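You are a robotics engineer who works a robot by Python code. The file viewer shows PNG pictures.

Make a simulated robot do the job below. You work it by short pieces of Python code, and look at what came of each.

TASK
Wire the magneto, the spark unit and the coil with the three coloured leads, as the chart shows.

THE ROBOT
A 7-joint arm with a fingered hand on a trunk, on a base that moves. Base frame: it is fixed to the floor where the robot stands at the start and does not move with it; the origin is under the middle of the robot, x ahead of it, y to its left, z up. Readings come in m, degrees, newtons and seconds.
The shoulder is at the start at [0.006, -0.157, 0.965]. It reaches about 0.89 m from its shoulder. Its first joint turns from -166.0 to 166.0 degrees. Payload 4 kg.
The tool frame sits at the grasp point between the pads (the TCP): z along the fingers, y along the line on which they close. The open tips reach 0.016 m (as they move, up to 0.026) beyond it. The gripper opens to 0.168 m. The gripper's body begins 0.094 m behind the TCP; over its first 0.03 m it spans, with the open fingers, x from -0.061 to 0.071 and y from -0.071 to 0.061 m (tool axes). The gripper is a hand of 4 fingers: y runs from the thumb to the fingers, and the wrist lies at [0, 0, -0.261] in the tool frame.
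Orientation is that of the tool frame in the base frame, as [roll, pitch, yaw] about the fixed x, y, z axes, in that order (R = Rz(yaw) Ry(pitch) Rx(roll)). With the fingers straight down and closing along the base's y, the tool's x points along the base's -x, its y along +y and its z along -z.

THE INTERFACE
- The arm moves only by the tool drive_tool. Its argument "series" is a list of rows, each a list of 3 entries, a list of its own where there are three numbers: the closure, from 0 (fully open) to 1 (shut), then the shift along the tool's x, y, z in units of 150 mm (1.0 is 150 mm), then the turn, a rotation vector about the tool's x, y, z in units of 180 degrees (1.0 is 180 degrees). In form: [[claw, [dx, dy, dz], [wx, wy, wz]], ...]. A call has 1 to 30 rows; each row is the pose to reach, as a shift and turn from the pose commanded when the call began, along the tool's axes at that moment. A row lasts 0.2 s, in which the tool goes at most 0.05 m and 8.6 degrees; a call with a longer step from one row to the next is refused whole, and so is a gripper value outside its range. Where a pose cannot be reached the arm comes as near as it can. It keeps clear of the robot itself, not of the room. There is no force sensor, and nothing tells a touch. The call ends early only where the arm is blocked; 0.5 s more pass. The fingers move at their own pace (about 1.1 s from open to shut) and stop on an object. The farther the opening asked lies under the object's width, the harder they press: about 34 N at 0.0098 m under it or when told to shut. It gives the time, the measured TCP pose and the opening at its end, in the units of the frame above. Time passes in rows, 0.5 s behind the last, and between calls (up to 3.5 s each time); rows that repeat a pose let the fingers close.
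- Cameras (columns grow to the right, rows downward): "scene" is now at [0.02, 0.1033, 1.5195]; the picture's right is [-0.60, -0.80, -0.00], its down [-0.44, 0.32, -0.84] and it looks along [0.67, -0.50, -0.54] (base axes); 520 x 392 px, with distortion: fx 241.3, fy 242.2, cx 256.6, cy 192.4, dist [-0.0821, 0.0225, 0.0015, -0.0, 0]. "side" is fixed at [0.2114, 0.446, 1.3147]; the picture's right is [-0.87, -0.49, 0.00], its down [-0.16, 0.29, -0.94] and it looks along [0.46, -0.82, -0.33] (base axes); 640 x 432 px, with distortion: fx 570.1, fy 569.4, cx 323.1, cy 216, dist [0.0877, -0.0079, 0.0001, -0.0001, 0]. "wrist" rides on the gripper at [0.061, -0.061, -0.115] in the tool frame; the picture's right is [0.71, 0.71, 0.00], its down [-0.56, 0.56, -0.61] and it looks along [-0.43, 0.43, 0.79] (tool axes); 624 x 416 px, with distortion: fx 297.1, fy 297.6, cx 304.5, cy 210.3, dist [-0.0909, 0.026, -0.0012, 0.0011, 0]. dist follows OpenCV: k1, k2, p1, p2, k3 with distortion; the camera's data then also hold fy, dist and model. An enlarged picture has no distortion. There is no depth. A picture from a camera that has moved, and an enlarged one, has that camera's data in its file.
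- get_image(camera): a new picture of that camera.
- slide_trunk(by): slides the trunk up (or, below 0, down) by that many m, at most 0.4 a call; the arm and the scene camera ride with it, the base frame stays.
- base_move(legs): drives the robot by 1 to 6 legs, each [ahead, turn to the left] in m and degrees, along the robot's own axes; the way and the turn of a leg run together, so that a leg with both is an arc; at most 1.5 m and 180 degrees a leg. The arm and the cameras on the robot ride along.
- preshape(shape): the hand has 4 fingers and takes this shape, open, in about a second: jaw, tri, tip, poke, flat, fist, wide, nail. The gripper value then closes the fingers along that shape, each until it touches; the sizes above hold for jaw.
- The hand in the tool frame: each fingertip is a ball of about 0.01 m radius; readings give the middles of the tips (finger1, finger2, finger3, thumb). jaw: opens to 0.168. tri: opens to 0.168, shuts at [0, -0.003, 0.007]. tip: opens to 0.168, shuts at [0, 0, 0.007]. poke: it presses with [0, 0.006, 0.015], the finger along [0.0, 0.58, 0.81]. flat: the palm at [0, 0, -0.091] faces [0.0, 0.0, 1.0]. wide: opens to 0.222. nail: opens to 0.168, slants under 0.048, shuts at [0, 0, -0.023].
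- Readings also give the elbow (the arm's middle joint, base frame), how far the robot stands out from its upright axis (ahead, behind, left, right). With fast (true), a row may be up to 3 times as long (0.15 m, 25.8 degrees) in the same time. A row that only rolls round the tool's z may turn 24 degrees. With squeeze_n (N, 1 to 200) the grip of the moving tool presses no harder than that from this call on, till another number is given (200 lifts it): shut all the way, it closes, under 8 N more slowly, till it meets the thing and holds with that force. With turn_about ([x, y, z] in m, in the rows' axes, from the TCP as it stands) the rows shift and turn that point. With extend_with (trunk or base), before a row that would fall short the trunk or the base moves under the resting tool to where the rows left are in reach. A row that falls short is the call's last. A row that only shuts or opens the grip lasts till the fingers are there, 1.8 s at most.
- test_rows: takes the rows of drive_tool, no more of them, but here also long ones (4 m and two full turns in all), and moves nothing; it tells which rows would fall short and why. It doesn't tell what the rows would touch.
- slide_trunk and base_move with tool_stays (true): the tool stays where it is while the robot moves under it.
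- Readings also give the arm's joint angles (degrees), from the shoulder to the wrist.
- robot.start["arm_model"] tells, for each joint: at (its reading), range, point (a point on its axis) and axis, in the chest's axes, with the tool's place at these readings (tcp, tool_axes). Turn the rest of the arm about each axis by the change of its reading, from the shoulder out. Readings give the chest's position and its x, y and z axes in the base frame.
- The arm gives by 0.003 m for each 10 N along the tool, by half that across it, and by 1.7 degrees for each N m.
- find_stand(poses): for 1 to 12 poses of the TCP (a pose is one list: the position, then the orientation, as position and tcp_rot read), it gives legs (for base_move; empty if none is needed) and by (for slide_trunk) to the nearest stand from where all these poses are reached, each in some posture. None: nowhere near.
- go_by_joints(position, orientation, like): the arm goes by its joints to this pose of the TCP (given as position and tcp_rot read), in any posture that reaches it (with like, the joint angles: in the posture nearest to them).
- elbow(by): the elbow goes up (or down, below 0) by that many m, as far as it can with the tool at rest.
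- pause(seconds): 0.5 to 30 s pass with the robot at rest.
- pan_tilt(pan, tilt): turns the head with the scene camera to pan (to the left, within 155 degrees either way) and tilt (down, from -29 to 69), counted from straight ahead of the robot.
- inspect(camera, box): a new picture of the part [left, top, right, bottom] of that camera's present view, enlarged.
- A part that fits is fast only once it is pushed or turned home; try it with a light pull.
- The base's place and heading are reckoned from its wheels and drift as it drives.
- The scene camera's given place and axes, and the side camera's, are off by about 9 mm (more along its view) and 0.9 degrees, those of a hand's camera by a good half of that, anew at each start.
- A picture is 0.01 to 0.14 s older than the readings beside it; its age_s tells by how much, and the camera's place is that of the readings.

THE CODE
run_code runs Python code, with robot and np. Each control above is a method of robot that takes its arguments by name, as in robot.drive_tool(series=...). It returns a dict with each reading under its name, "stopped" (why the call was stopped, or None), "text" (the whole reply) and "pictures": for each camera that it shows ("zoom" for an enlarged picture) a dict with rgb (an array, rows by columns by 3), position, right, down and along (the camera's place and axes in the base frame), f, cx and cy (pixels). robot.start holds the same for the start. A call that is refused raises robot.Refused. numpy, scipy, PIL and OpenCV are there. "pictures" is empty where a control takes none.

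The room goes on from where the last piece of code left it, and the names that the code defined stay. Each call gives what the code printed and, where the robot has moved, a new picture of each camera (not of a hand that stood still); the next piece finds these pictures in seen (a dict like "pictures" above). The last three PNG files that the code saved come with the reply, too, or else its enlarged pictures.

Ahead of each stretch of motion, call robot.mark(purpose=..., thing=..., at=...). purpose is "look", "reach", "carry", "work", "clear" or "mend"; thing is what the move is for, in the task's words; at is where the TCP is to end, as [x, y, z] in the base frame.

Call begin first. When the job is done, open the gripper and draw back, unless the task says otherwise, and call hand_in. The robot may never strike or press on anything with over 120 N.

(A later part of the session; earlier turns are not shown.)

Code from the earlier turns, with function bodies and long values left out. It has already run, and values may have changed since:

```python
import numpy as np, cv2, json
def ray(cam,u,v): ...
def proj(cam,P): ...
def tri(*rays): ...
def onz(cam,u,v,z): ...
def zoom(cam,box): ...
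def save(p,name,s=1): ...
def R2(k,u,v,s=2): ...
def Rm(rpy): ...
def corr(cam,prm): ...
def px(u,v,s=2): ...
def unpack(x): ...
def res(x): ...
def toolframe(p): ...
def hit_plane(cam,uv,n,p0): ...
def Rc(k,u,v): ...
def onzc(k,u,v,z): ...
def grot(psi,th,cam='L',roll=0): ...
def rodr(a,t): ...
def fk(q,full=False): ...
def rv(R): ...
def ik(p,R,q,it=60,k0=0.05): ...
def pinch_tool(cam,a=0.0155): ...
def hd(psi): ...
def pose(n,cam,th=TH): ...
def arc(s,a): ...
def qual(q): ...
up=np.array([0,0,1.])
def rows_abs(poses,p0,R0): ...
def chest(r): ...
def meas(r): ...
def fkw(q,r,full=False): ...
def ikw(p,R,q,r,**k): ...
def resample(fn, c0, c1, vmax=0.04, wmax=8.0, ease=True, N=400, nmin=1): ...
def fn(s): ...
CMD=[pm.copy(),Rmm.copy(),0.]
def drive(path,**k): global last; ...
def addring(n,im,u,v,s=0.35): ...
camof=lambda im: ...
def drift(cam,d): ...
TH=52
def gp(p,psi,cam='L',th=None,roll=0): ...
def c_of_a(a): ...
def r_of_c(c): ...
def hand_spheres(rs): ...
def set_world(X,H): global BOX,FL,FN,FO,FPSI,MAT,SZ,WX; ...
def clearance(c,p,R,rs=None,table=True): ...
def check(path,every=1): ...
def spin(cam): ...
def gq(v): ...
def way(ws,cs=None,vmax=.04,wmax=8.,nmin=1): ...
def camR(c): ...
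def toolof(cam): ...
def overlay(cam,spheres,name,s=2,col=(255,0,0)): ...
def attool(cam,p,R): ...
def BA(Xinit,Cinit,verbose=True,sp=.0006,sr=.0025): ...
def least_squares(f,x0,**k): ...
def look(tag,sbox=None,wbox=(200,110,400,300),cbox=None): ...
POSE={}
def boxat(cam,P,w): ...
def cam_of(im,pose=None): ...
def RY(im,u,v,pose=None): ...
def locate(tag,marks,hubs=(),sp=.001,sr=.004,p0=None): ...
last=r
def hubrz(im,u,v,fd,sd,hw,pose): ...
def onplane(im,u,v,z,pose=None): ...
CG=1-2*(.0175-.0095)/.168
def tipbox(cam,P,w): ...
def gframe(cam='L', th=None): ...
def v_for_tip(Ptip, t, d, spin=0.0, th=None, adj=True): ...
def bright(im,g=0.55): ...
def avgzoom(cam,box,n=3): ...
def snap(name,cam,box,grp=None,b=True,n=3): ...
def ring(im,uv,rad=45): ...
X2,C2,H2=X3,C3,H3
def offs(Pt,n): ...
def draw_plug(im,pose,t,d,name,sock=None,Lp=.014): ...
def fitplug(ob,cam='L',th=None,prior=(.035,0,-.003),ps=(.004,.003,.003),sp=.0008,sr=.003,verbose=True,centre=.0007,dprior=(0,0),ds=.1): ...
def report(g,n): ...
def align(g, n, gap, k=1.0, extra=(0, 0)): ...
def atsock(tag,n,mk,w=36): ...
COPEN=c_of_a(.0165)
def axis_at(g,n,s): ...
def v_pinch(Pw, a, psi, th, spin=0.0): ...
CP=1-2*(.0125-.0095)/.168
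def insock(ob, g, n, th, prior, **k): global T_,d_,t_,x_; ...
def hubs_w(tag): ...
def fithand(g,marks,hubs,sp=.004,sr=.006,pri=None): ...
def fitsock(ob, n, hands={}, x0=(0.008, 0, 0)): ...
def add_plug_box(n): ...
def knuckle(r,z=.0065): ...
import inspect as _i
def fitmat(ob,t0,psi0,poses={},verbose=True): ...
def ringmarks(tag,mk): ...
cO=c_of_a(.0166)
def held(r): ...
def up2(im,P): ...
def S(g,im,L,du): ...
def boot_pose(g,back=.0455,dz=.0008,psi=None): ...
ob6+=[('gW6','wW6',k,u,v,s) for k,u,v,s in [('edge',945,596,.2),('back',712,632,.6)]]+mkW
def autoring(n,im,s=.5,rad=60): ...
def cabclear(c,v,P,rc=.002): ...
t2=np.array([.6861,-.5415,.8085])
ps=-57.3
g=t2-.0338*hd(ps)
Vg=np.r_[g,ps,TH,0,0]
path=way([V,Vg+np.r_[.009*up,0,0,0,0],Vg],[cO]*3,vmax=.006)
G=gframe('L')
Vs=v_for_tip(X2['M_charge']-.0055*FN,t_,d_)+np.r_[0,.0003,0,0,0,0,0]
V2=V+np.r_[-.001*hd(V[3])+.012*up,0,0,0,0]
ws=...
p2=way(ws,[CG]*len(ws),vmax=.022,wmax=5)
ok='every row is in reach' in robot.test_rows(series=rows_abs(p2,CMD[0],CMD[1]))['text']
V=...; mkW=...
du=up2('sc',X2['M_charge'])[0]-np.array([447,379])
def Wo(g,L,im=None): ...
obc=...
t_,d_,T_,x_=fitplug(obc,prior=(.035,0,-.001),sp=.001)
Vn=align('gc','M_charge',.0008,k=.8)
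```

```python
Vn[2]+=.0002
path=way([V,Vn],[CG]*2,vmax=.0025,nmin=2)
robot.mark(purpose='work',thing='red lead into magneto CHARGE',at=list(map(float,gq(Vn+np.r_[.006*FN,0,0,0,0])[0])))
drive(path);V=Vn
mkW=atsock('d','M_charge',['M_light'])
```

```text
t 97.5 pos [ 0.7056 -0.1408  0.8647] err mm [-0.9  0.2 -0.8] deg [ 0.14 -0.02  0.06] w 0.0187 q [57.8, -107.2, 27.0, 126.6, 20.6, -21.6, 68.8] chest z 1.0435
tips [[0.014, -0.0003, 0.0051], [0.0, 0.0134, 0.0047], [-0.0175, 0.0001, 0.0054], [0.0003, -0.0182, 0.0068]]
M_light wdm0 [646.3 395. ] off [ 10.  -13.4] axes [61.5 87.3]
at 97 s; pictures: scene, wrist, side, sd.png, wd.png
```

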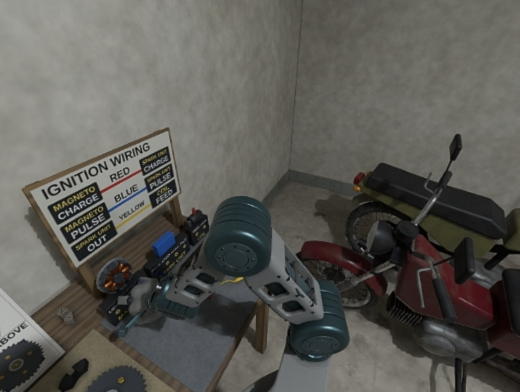

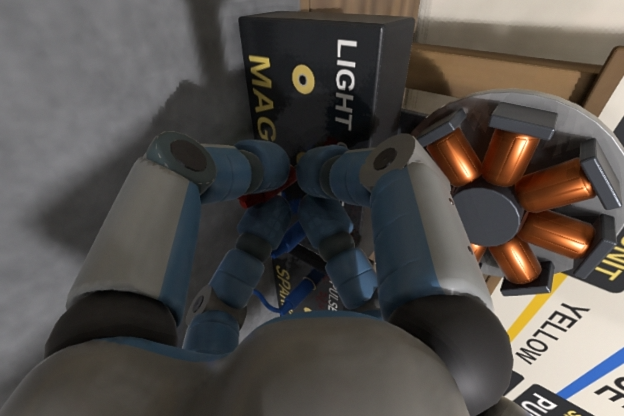

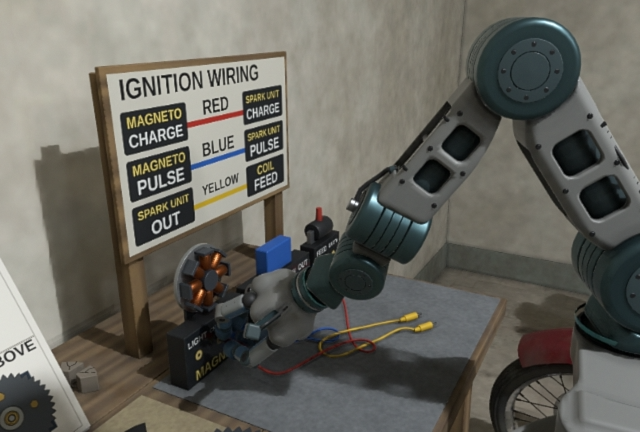

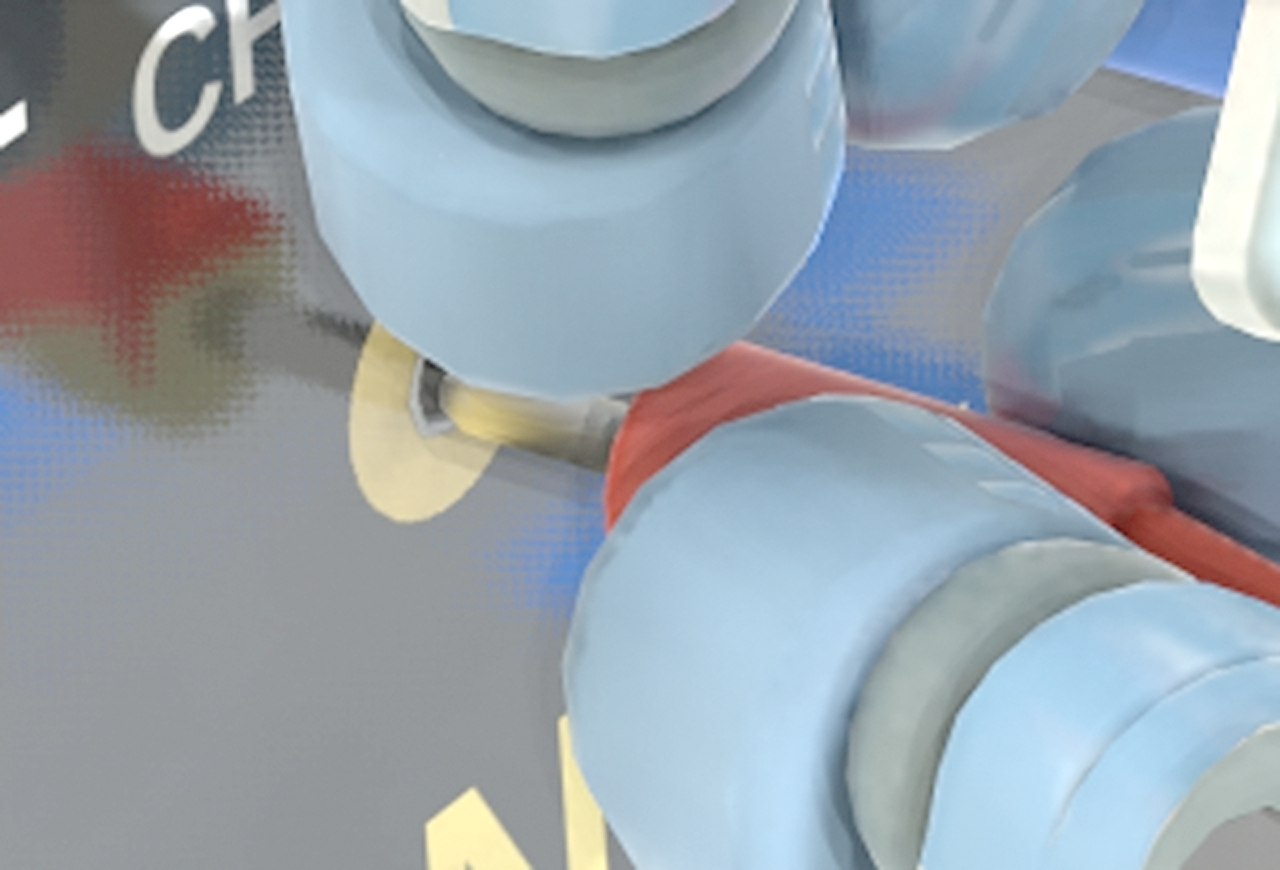

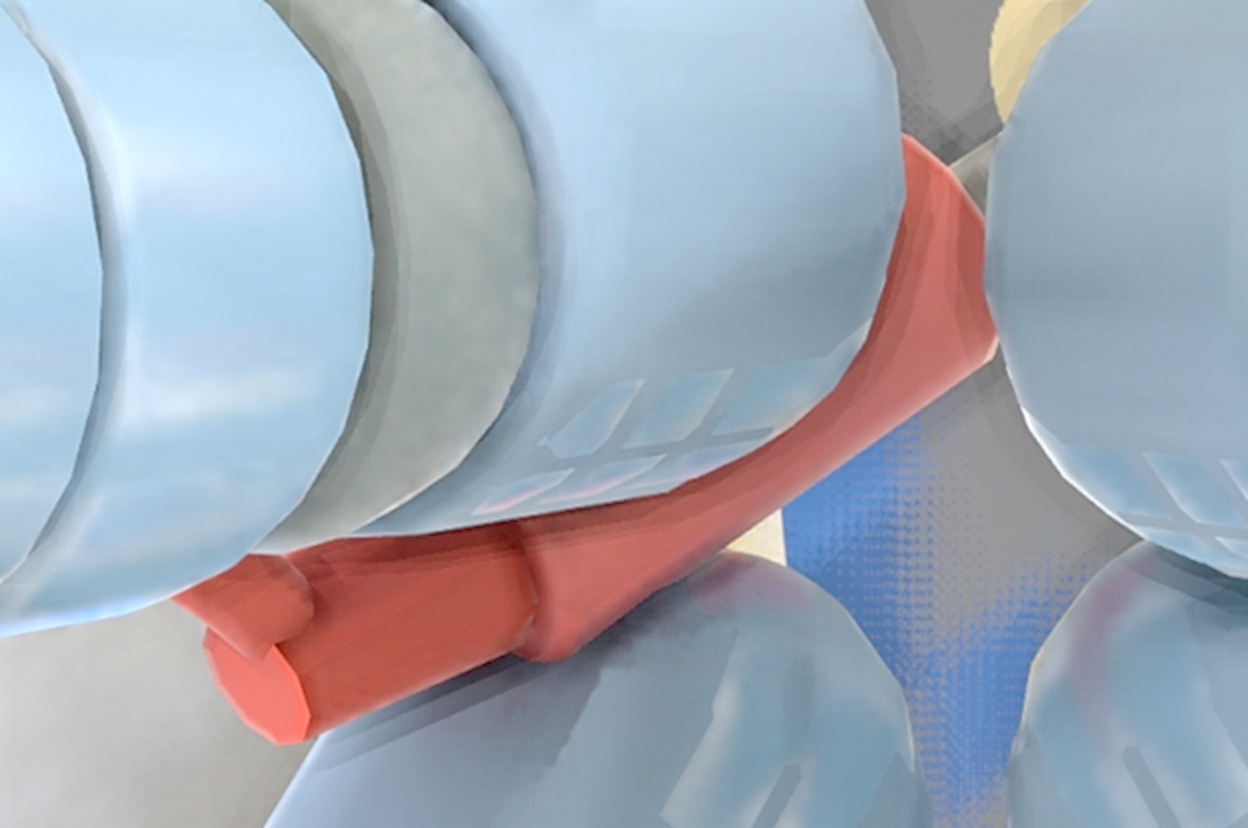

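```python
obd=S('gd','sd',[('tip',447,397,.3),('pin',500,444,.15),('pin',603,472,.15),('pin',610,396,.2),('frim',605,485,.2),('frim',607,528,.2),('frim',632,398,.2),('edge',745,341,.2),('edge',1145,461,.2)],du)
obd+=Wo('gd',[('edge',990,358,.12),('edge',722,549,.12),('frim',905,133,.2),('frim',950,167,.2),('frim',984,222,.2),('pin',951,164,.15),('pin',1000,133,.15),('back',256,682,.5)])+mkW
t_,d_,T_,x_=fitplug(obc+obd,prior=(.035,0,-.001),sp=.001)
report('gc','M_charge');report('gd','M_charge')
def slide_in(g,n,depth=.006):
    global V
    p,R=T_[g];e=offs(R@t_+p,n)*1e-3;assert np.hypot(e[1],e[2])<.0016 and e[0]>-.003,e
    Va=V+np.r_[max(0,-e[0]-.0007)*FN-e[1]*FL-e[2]*up,0,0,0,0];Vn=V+np.r_[(depth-e[0])*FN-e[1]*FL-e[2]*up,0,0,0,0]
    path=[(CG,)+gq(Va)]+way([Va,Vn],[CG]*2,vmax=.0018);print(len(path),clearance(*path[-1]))
    drive(path);V=Vn
slide_in('gd','M_charge',.0058)
mkW=atsock('e','M_charge',['M_light'])
```

```text
tip fwd/left/up mm [35.49  1.42 -1.81] +- [0.56 0.44 0.48] yaw,pitch [ 1.6 -0.2] +- [0.6 0.5]
gc dev [-1.68 -0.64  0.53] [-0.02  0.02  0.01]
gd dev [-0.48 -1.04 -0.42] [-0.08  0.06  0.06]
res [ 0.3 -1.5 -1.  -0.4 -0.7 -0.1 -0.5  0.3  0.2 -0.1 -0.9 -0.1  0.1  0.5 -0.3 -0.4 -0.6 -0.8  0.1 -0.2 -0.3  0.1  0.2 -1.5  0.1 -0.9 -0.   0.3 -0.1  0.5  0.1
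  0.1 -0.9 -0.1  0.1  0.5 -0.3 -0.4 -0.6 -0.8  0.1  0.3  0.7]
tip from M_charge fwd/left/up [-6.69  0.3  -0.5 ] dir left/up deg [ 0.2 -0.7]
tip from M_charge fwd/left/up [ 0.39 -0.46 -0.81] dir left/up deg [ 0.  -0.3]
6 ((np.float64(2.2), 'mag', 'tip0'), (np.float64(40.0), 'tip2'))
t 98.9 pos [ 0.7098 -0.14    0.8675] err mm [-2.1  0.5  1.2] deg [0.06 0.23 0.07] w 0.0187 q [57.3, -106.4, 26.9, 126.0, 20.2, -21.0, 68.2] chest z 1.0435
tips [[0.014, -0.0003, 0.0051], [0.0, 0.0134, 0.0047], [-0.0175, 0.0001, 0.0054], [0.0003, -0.0182, 0.0068]]
M_light wem0 [662.  386.9] off [ 17.8 -17.9] axes [60.4 88. ]
at 99 s; pictures: scene, wrist, side, se.png, we.png
```

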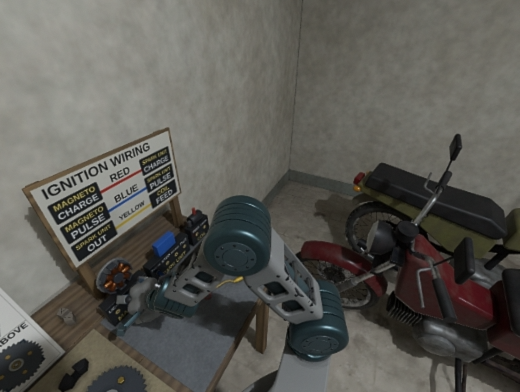

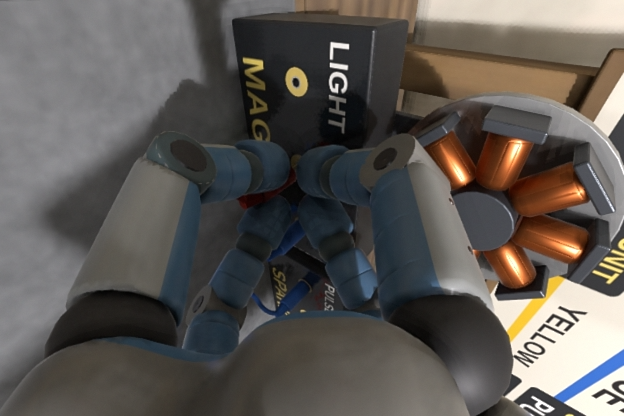

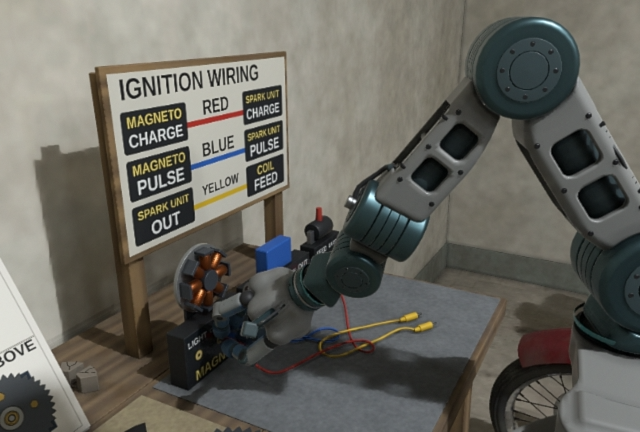

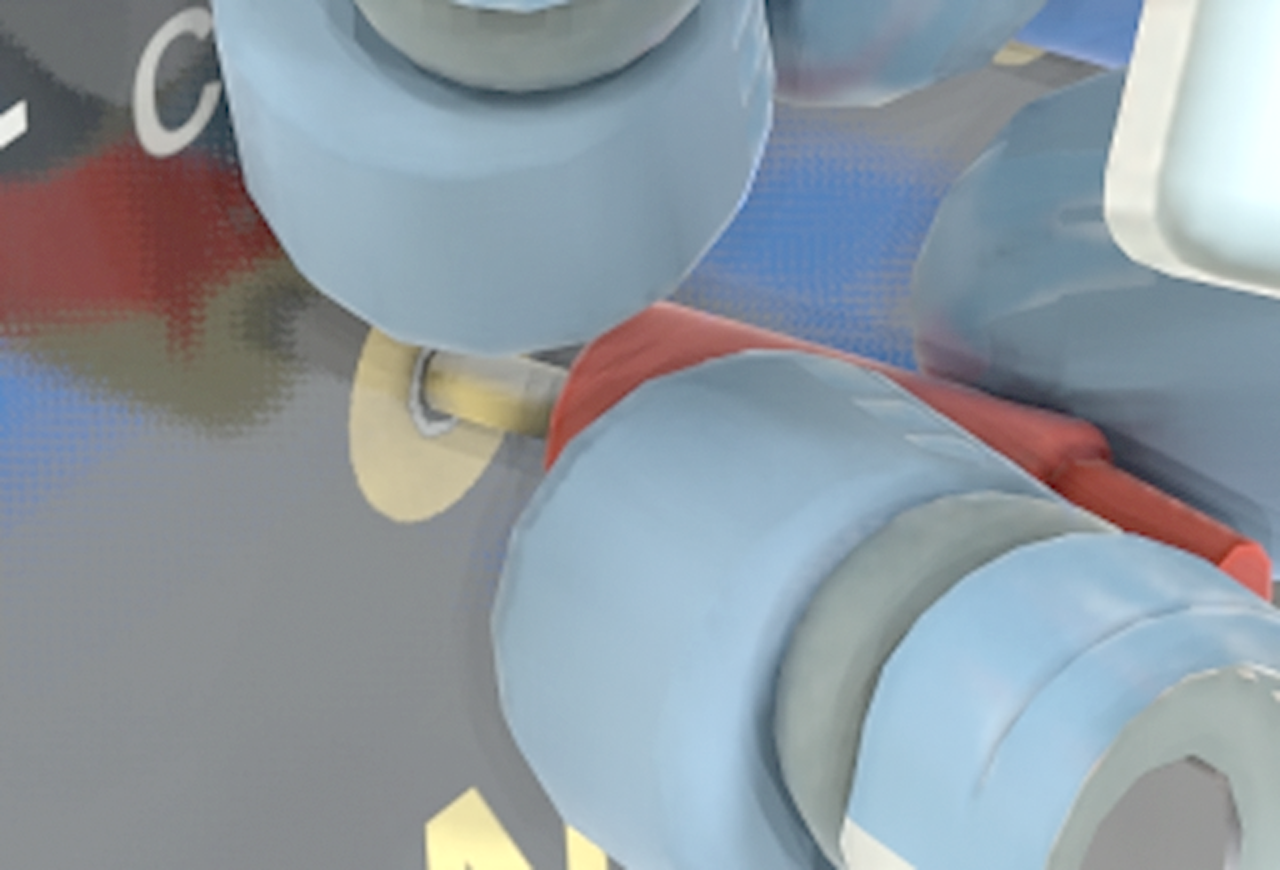

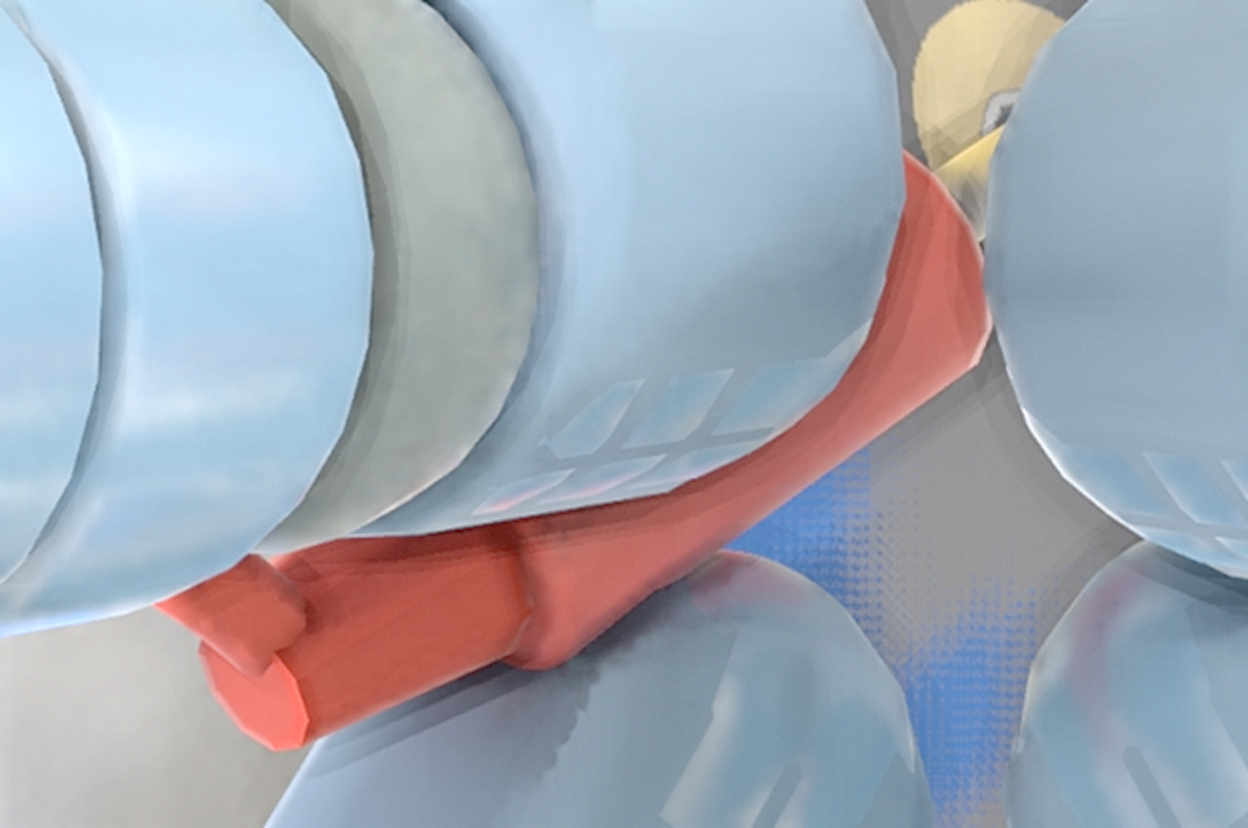

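```python
Vn=V+np.r_[-.0122*FN-.004*up-.0003*FL,1,5,0,0]
path=[(COPEN,)+gq(V)]*2+way([V,Vn],[COPEN]*2,vmax=.006,wmax=4)
robot.mark(purpose='reach',thing='boot of the red plug in magneto CHARGE',at=list(map(float,gq(Vn+np.r_[-.008*up,0,5,0,0])[0])))
drive(path);V=Vn
mkW=atsock('f','M_charge',['M_light'],w=44)
```

```text
t 101.2 pos [ 0.6966 -0.1395  0.862 ] err mm [-1.6  1.5 -0.6] deg [ 0.09 -0.08 -0.15] w 0.0278 q [62.3, -113.2, 30.5, 128.4, 24.6, -30.8, 72.6] chest z 1.043
tips [[0.0237, 0.0008, 0.0072], [0.0002, 0.0236, 0.0064], [-0.0227, -0.0003, 0.0072], [0.0, -0.0242, 0.0062]]
M_light wfm0 [650.9 397. ] off [ 13.4 -12.2] axes [64.1 82.6]
at 101 s; pictures: scene, wrist, side, sf.png, wf.png
```

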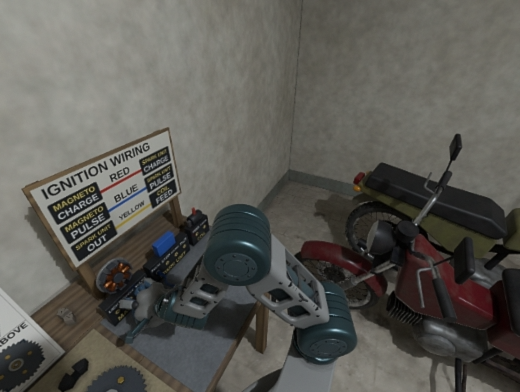

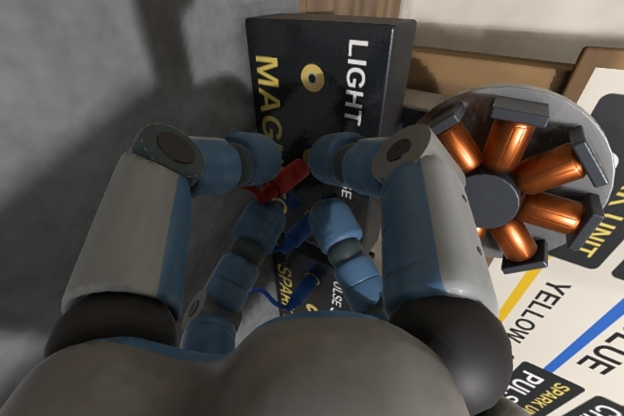

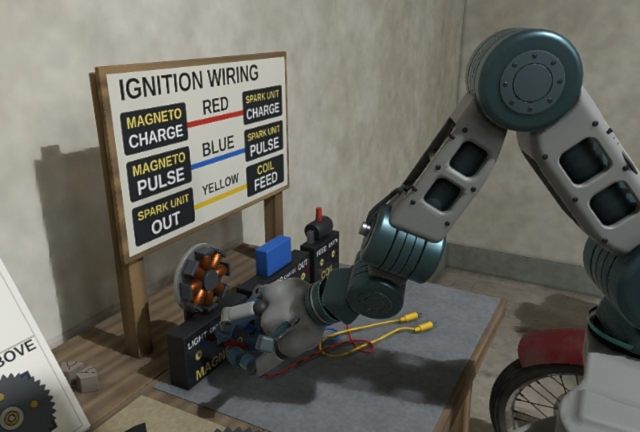

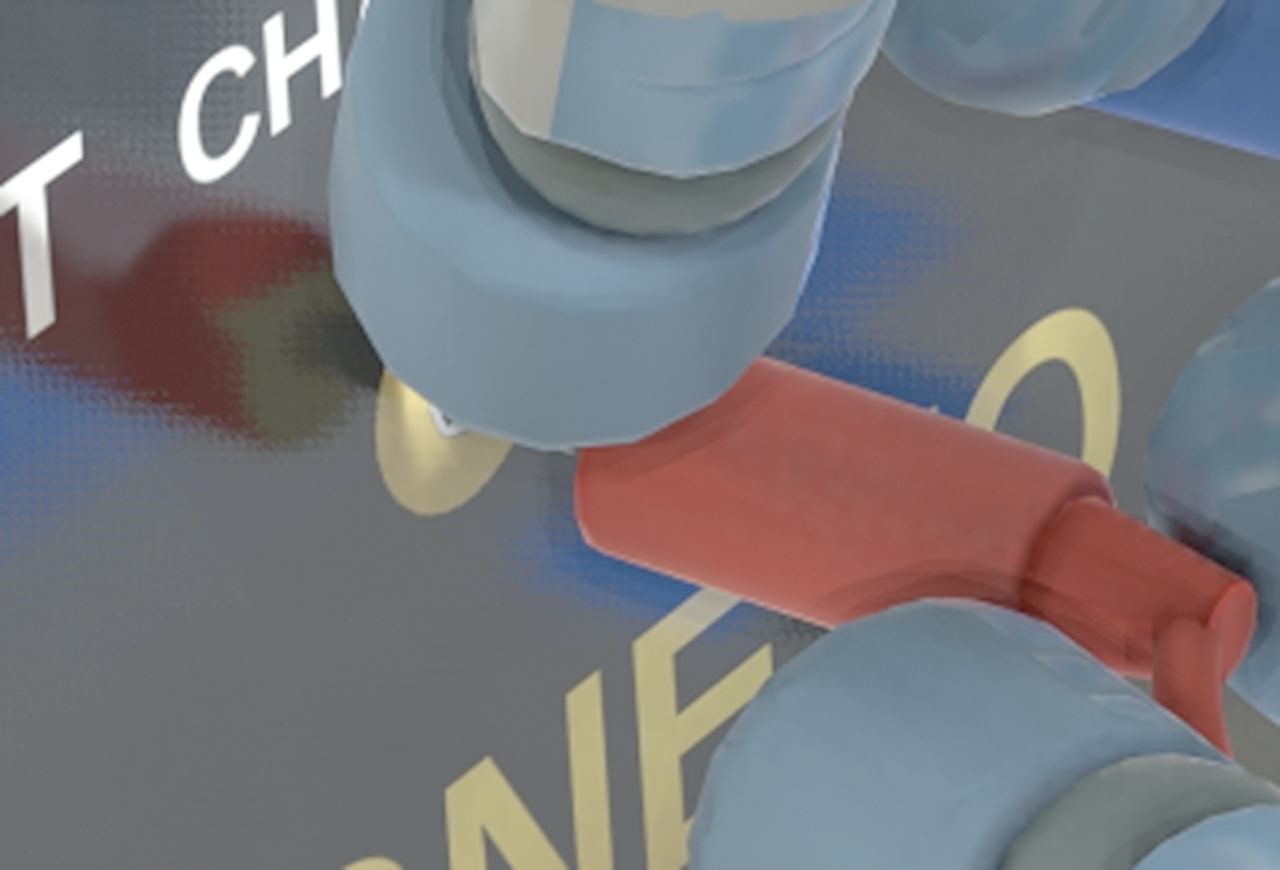

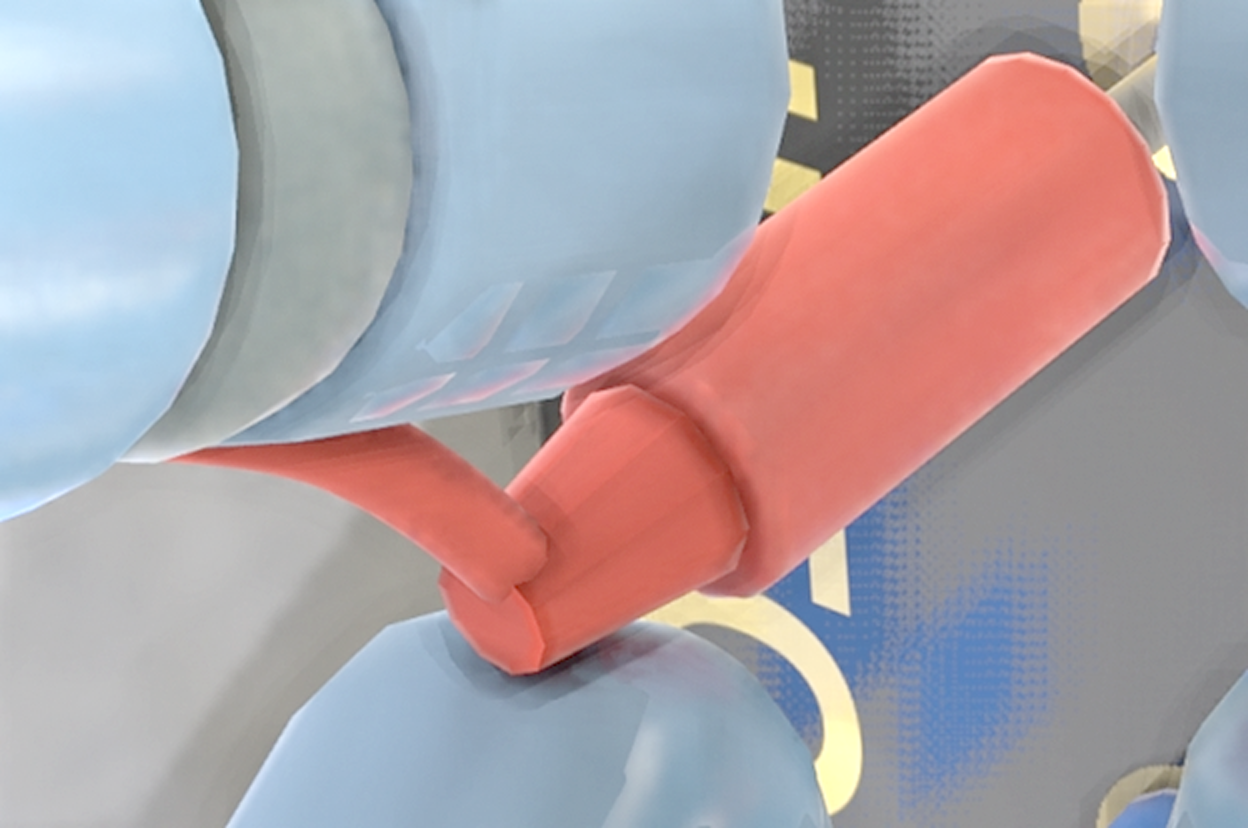

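```python
du5=du*36/44
obf=S('gf','sf',[('frim',575,490,.2),('frim',579,455,.2),('edge',595,548,.15),('edge',830,628,.15),('edge',768,357,.15),('edge',1090,466,.15),('back',1233,628,.4)],du5)
obf+=Wo('gf',[('edge',1155,278,.12),('edge',765,588,.12),('edge',762,222,.12),('edge',992,60,.12),('frim',1075,68,.2),('frim',1165,200,.2),('pin',1106,93,.15),('pin',1152,153,.2),('back',492,620,.4)])+mkW
t_,d_,T_,x_=fitplug(obf,prior=(.045,0,0),ps=(.01,.01,.01),sp=.001,centre=.01,ds=.3)
report('gf','M_charge')
Vn=boot_pose('gf');print(V,Vn)
p,R=T_['gf'];print('boot',offs(R@(t_-.0455*d_)+p,'M_charge'))
for c in (COPEN,CP): print(clearance(c,*gq(Vn)))
```

```text
tip fwd/left/up mm [47.07  0.66 -2.04] +- [0.89 0.59 0.67] yaw,pitch [6.1 0.7] +- [1.2 1.1]
gf dev [-1.67 -0.8  -0.26] [-0.04  0.02  0.01]
res [-0.2  0.1 -0.3 -0.1  0.1 -0.6 -0.7  0.9 -0.2 -0.3  0.2 -1.1  0.7 -0.4 -0.2 -1.2 -0.3  0.8 -0.2  0.3]
tip from M_charge fwd/left/up [ 3.99 -0.31  0.05] dir left/up deg [5.4 5.7]
boot [ 0.6961 -0.1459  0.8439] yaw,pitch 6.602483302054617 5.679014312842322
[ 0.6957 -0.141   0.8458  0.4869 57.0239  0.      0.    ] [ 0.6956 -0.1453  0.8405  3.8739 59.679   0.      0.    ]
boot [-41.08  -4.62  -4.45]
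((np.float64(13.9), 'boot_M_pulse', 'dist2'), (np.float64(26.4), 'kn2'))
((np.float64(17.6), 'boot_M_pulse', 'dist2'), (np.float64(31.2), 'kn2'))
at 101 s; pictures: none, as the robot has not moved
```

```python
Vn=boot_pose('gf',dz=-.0002,psi=2.5);Vn[1]+=.0006;Vn[4]=61
path=way([V,Vn],[COPEN]*2,vmax=.005,wmax=4)
print(robot.test_rows(series=rows_abs(path,CMD[0],CMD[1]))['text'].split('\n')[0])
drive(path+[(COPEN,)+gq(Vn)]+[(CP,)+gq(Vn)]*6,squeeze_n=15);V=Vn
mkW=atsock('g','M_charge',['M_light'],w=44)
```

```text
boot [ 0.6961 -0.1459  0.8429] yaw,pitch 6.602483302054617 5.679014312842322
every row is in reach
t 103.7 pos [ 0.6942 -0.1438  0.8565] err mm [-2.8  0.8  0. ] deg [ 0.19  0.18 -0.25] w 0.0101 q [64.2, -113.3, 34.0, 129.5, 24.5, -39.8, 72.2] chest z 1.043
tips [[0.011, -0.0011, 0.0046], [0.0003, 0.008, 0.0046], [-0.0146, 0.0, 0.0072], [0.0003, -0.0104, 0.0052]]
M_light wgm0 [652.3 387. ] off [ 14.7 -17.5] axes [69.4 84.7]
at 104 s; pictures: scene, wrist, side, sg.png, wg.png
```

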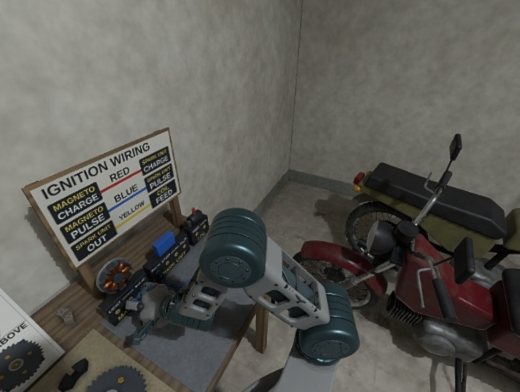

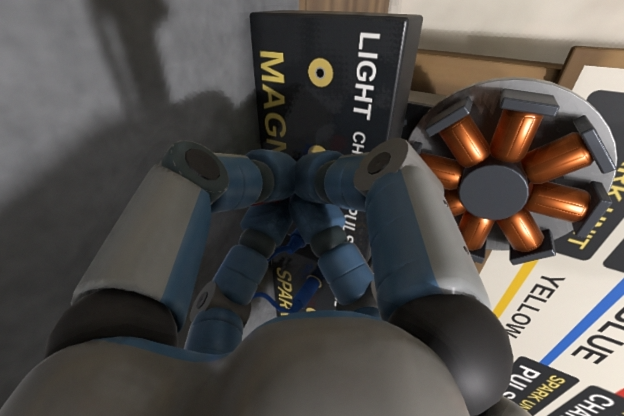

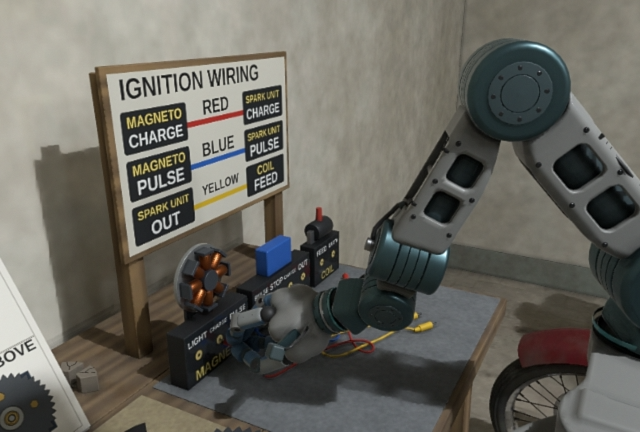

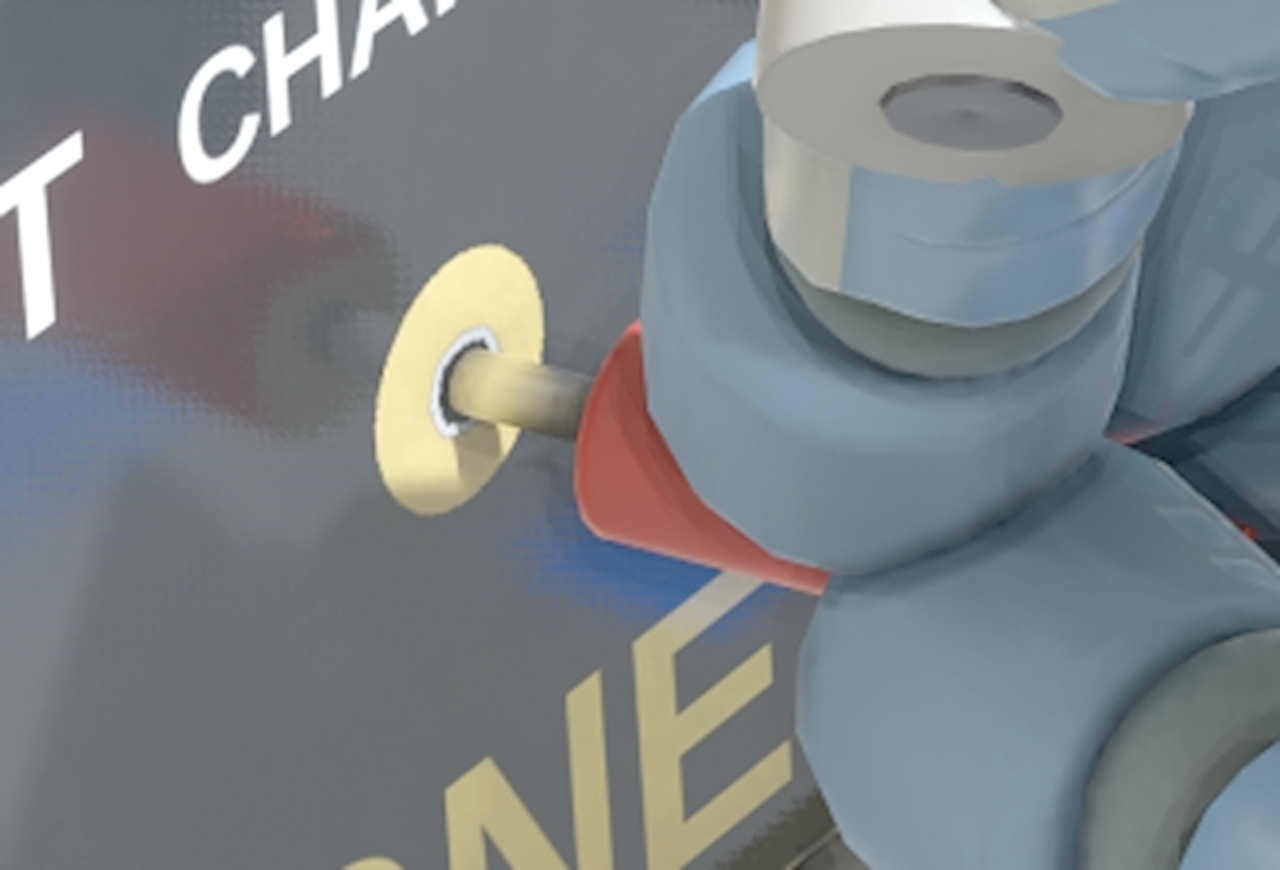

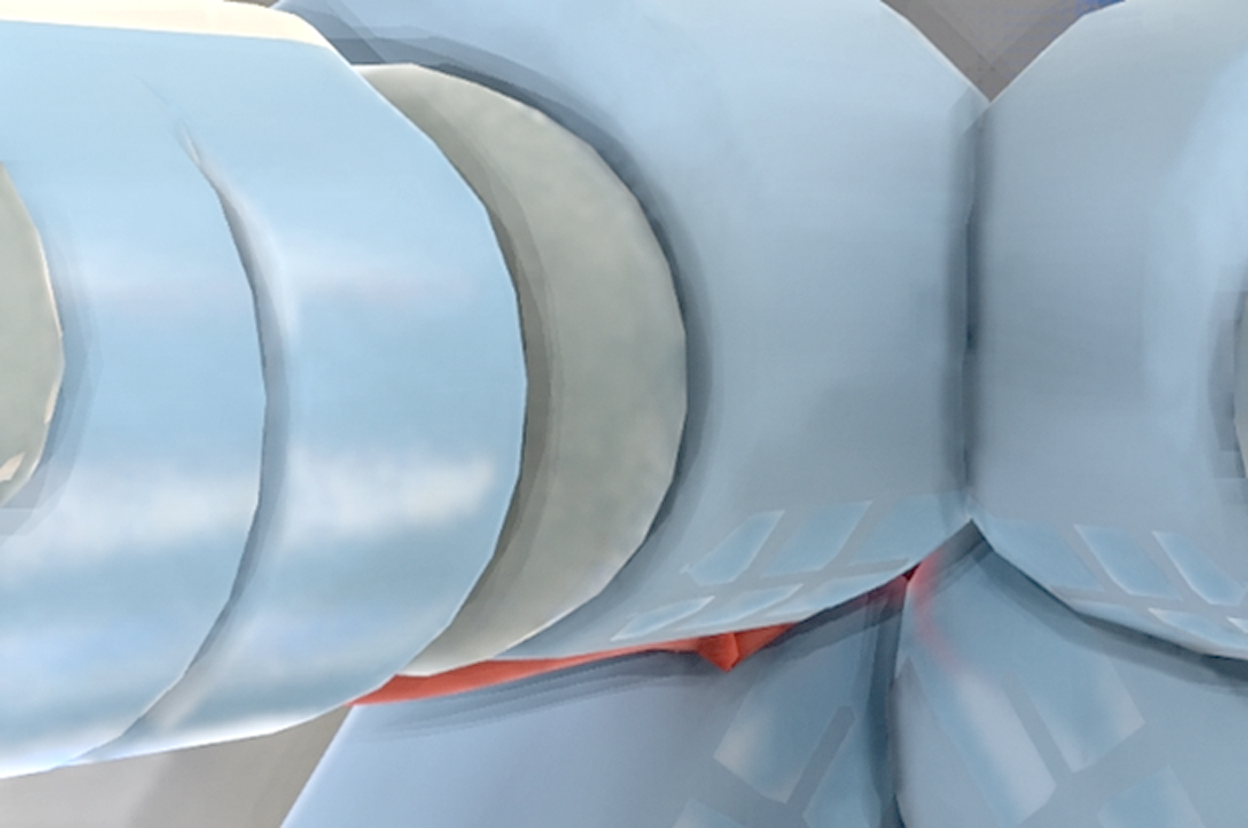

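```python
obg=S('gg','sg',[('pin',475,419,.15),('pin',573,442,.15),('pin',490,350,.15),('pin',592,376,.15),('frim',575,480,.2),('frim',608,360,.2),('edge',602,539,.15),('edge',822,595,.15)],du5)
obg+=Wo('gg',[('back',690,626,.8)])+mkW
t_,d_,T_,x_=fitplug(obg,th=61,prior=(.047,0,.006),ps=(.003,.003,.005),sp=.0015,centre=.01,ds=.3)
def tipsrel(g,r=None):
    p,R=T_[g];tw=R@t_+p;dw=R@d_;l=np.cross(up,dw);l/=np.linalg.norm(l);u=np.cross(dw,l)
    for n,t in zip(('f1','f2','f3','th'),np.array((r or POSE[g][2])['fingertips'])):
        e=R@t+p-tw;print(n,np.round(np.array([e@dw,e@l,e@u])*1e3,1),'from axis',round(np.hypot(e@l,e@u)*1e3,1))
report('gg','M_charge');p,R=T_['gg'];print('boot',offs(R@(t_-.0455*d_)+p,'M_charge'));tipsrel('gg')
draw_plug('sg',T_['gg'],t_,d_,'d2.png','M_charge');draw_plug('wg',T_['gg'],t_,d_,'d1.png','M_charge')
keep=(t_,d_,T_)
t_,d_,T_,x_=fitplug(ob6,th=62,prior=(.047,0,.006),ps=(.003,.003,.005),sp=.0015,centre=.01,ds=.3);report('gW6','M_pulse');tipsrel('gW6')
t_,d_,T_=keep
```

```text
tip fwd/left/up mm [47.74  0.49  6.84] +- [1.81 2.38 1.77] yaw,pitch [2.4 0.2] +- [2.6 1.9]
gg dev [-0.51 -1.46 -1.14] [-0.01  0.01 -0.01]
res [ 0.1 -0.7 -0.   0.1  0.3 -0.3  0.6 -0.  -0.2  0.2  0.2  0.1]
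tip from M_charge fwd/left/up [ 5.67 -3.15 -2.31] dir left/up deg [3.7 0.1]
boot [-39.73  -6.08  -2.43]
f1 [-38.5   9.7  14.1] from axis 17.1
f2 [-39.7  -4.3  13.1] from axis 13.8
f3 [-45.5  -9.   -2.3] from axis 9.2
th [-44.9   8.9   1.5] from axis 9.0
tip fwd/left/up mm [47.92  0.34  9.1 ] +- [1.43 2.1  1.5 ] yaw,pitch [2.3 2.3] +- [1.7 1.2]
gW6 dev [-1.47 -0.35  0.24] [ 0.12  0.06 -0.01]
res [ 0.3 -1.2 -0.5 -0.1  0.   0.  -0.1 -0.1 -0.7  1.1 -1.1 -0.4  0.8 -0.4  0.2  0.1  0.5]
tip from M_pulse fwd/left/up [ 4.18 -0.62 -0.46] dir left/up deg [2.6 2.3]
f1 [-39.6   8.7  13.8] from axis 16.3
f2 [-40.3  -6.4  14.1] from axis 15.5
f3 [-47.1  -9.4  -3.1] from axis 9.9
th [-44.8  10.5  -0.5] from axis 10.5
at 104 s; pictures: d2.png, d1.png
```

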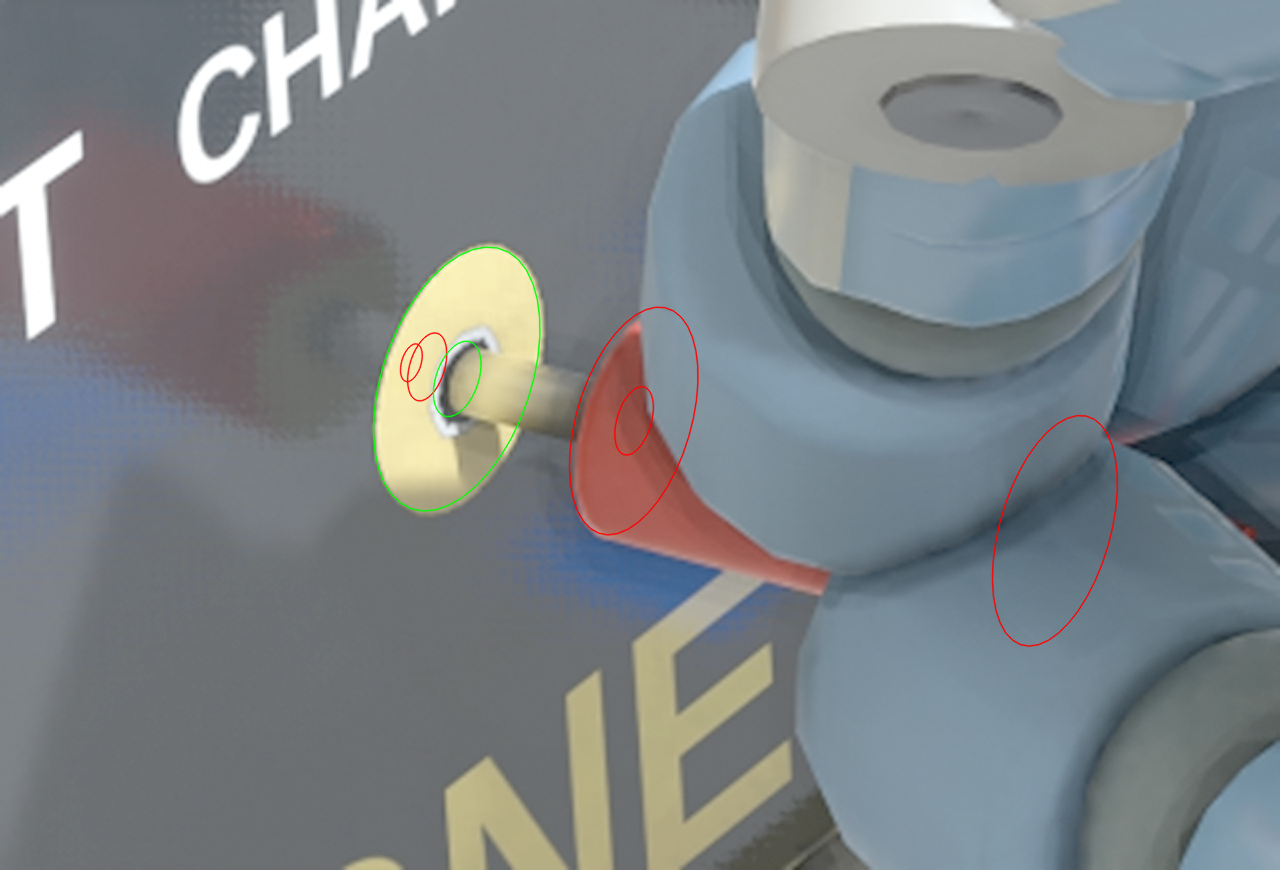

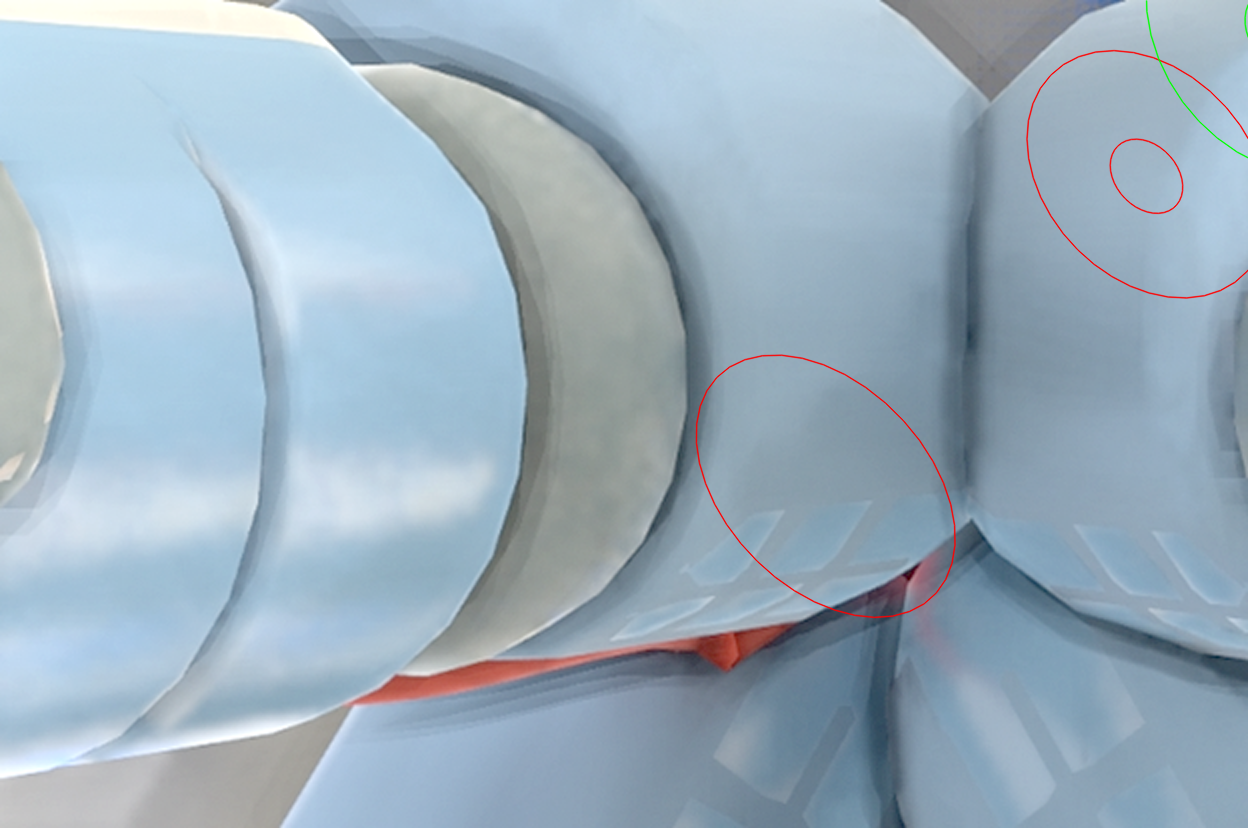

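```python
src=_i.getsource(fitplug).replace("g,im,k,u,v,s=o[:6];p,R=T[g];oo,dd","g,im,k,u,v,s=o[:6];p,R=T[g]\n            if k=='thru':\n                e=np.cross(R@t+p-X2[o[6]],R@d);r+=[e@FL/s*1e3,e[2]/s*1e3];continue\n            oo,dd")
exec(src)
t_,d_,T_,x_=fitplug(ob6+[('gW6','','thru',0,0,.3,'M_pulse')],th=62,prior=(.047,0,.006),ps=(.003,.003,.005),sp=.0015,centre=.01,ds=.3);report('gW6','M_pulse');tipsrel('gW6')
t_,d_,T_,x_=fitplug(obg+[('gg','','thru',0,0,.3,'M_charge')],th=61,prior=(.047,0,.006),ps=(.003,.003,.005),sp=.0015,centre=.01,ds=.3)
report('gg','M_charge');p,R=T_['gg'];print('boot',offs(R@(t_-.0455*d_)+p,'M_charge'));tipsrel('gg')
```

```text
tip fwd/left/up mm [47.42  1.15  9.68] +- [0.69 0.38 0.32] yaw,pitch [2.7 2.5] +- [1.4 1. ]
gW6 dev [-1.48 -0.34  0.25] [ 0.13  0.06 -0.01]
res [ 0.3 -1.1 -0.6 -0.1  0.   0.  -0.1 -0.1 -0.5  1.1 -1.1 -0.5  0.8 -0.4  0.2  0.1  0.5 -0.1 -0. ]
tip from M_pulse fwd/left/up [3.66 0.2  0.13] dir left/up deg [3.  2.6]
f1 [-39.    8.1  13.4] from axis 15.7
f2 [-39.8  -6.9  13.7] from axis 15.4
f3 [-46.7  -9.9  -3.5] from axis 10.5
th [-44.3  10.   -0.9] from axis 10.0
tip fwd/left/up mm [46.21  3.78  9.14] +- [1.43 0.41 0.59] yaw,pitch [4.7 1.7] +- [2.3 1.7]
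gg dev [-1.02 -1.35 -0.9 ] [-0.01  0.   -0.01]
res [-0.  -0.8  0.   0.1  0.3 -0.3  0.5  0.1 -0.2  0.3  0.3  0.   0.4  0.5]
tip from M_charge fwd/left/up [3.56 0.23 0.23] dir left/up deg [6.  1.7]
boot [-41.67  -4.56  -1.12]
f1 [-36.5   7.8  12.8] from axis 15.0
f2 [-38.2  -6.1  11.9] from axis 13.3
f3 [-44.7 -10.5  -3.4] from axis 11.0
th [-43.3   7.4   0.3] from axis 7.4
at 104 s; pictures: none, as the robot has not moved
```

```python
Va=V+np.r_[.001*FN+.0042*FL+.0006*up,-1,0,0,0];Vn=Va+np.r_[.0075*FN+.0004*FL+.0003*up,0,0,0,0]
path=way([V,Va,Vn],[CP]*3,vmax=.002);print(len(path),clearance(*path[-1]))
robot.mark(purpose='work',thing='red plug in magneto CHARGE: push home',at=list(map(float,gq(Vn+np.r_[.003*FN,0,0,0,0])[0])))
drive(path);V=Vn
mkW=atsock('h','M_charge',['M_light'],w=44)
```

```text
7 ((np.float64(11.7), 'mag', 'tip1'), (np.float64(29.9), 'kn2'))
t 105.3 pos [ 0.7006 -0.1408  0.8569] err mm [-4.8 -1.  -0.5] deg [ 0.16  0.36 -0.12] w 0.0104 q [63.9, -114.3, 34.7, 127.7, 26.4, -37.9, 74.3] chest z 1.043
tips [[0.011, -0.0011, 0.0046], [0.0003, 0.008, 0.0046], [-0.0146, 0.0, 0.0072], [0.0003, -0.0104, 0.0052]]
M_light whm0 [705.3 336.9] off [ 40.1 -41.9] axes [69.5 85.5]
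at 105 s; pictures: scene, wrist, side, sh.png, wh.png
```

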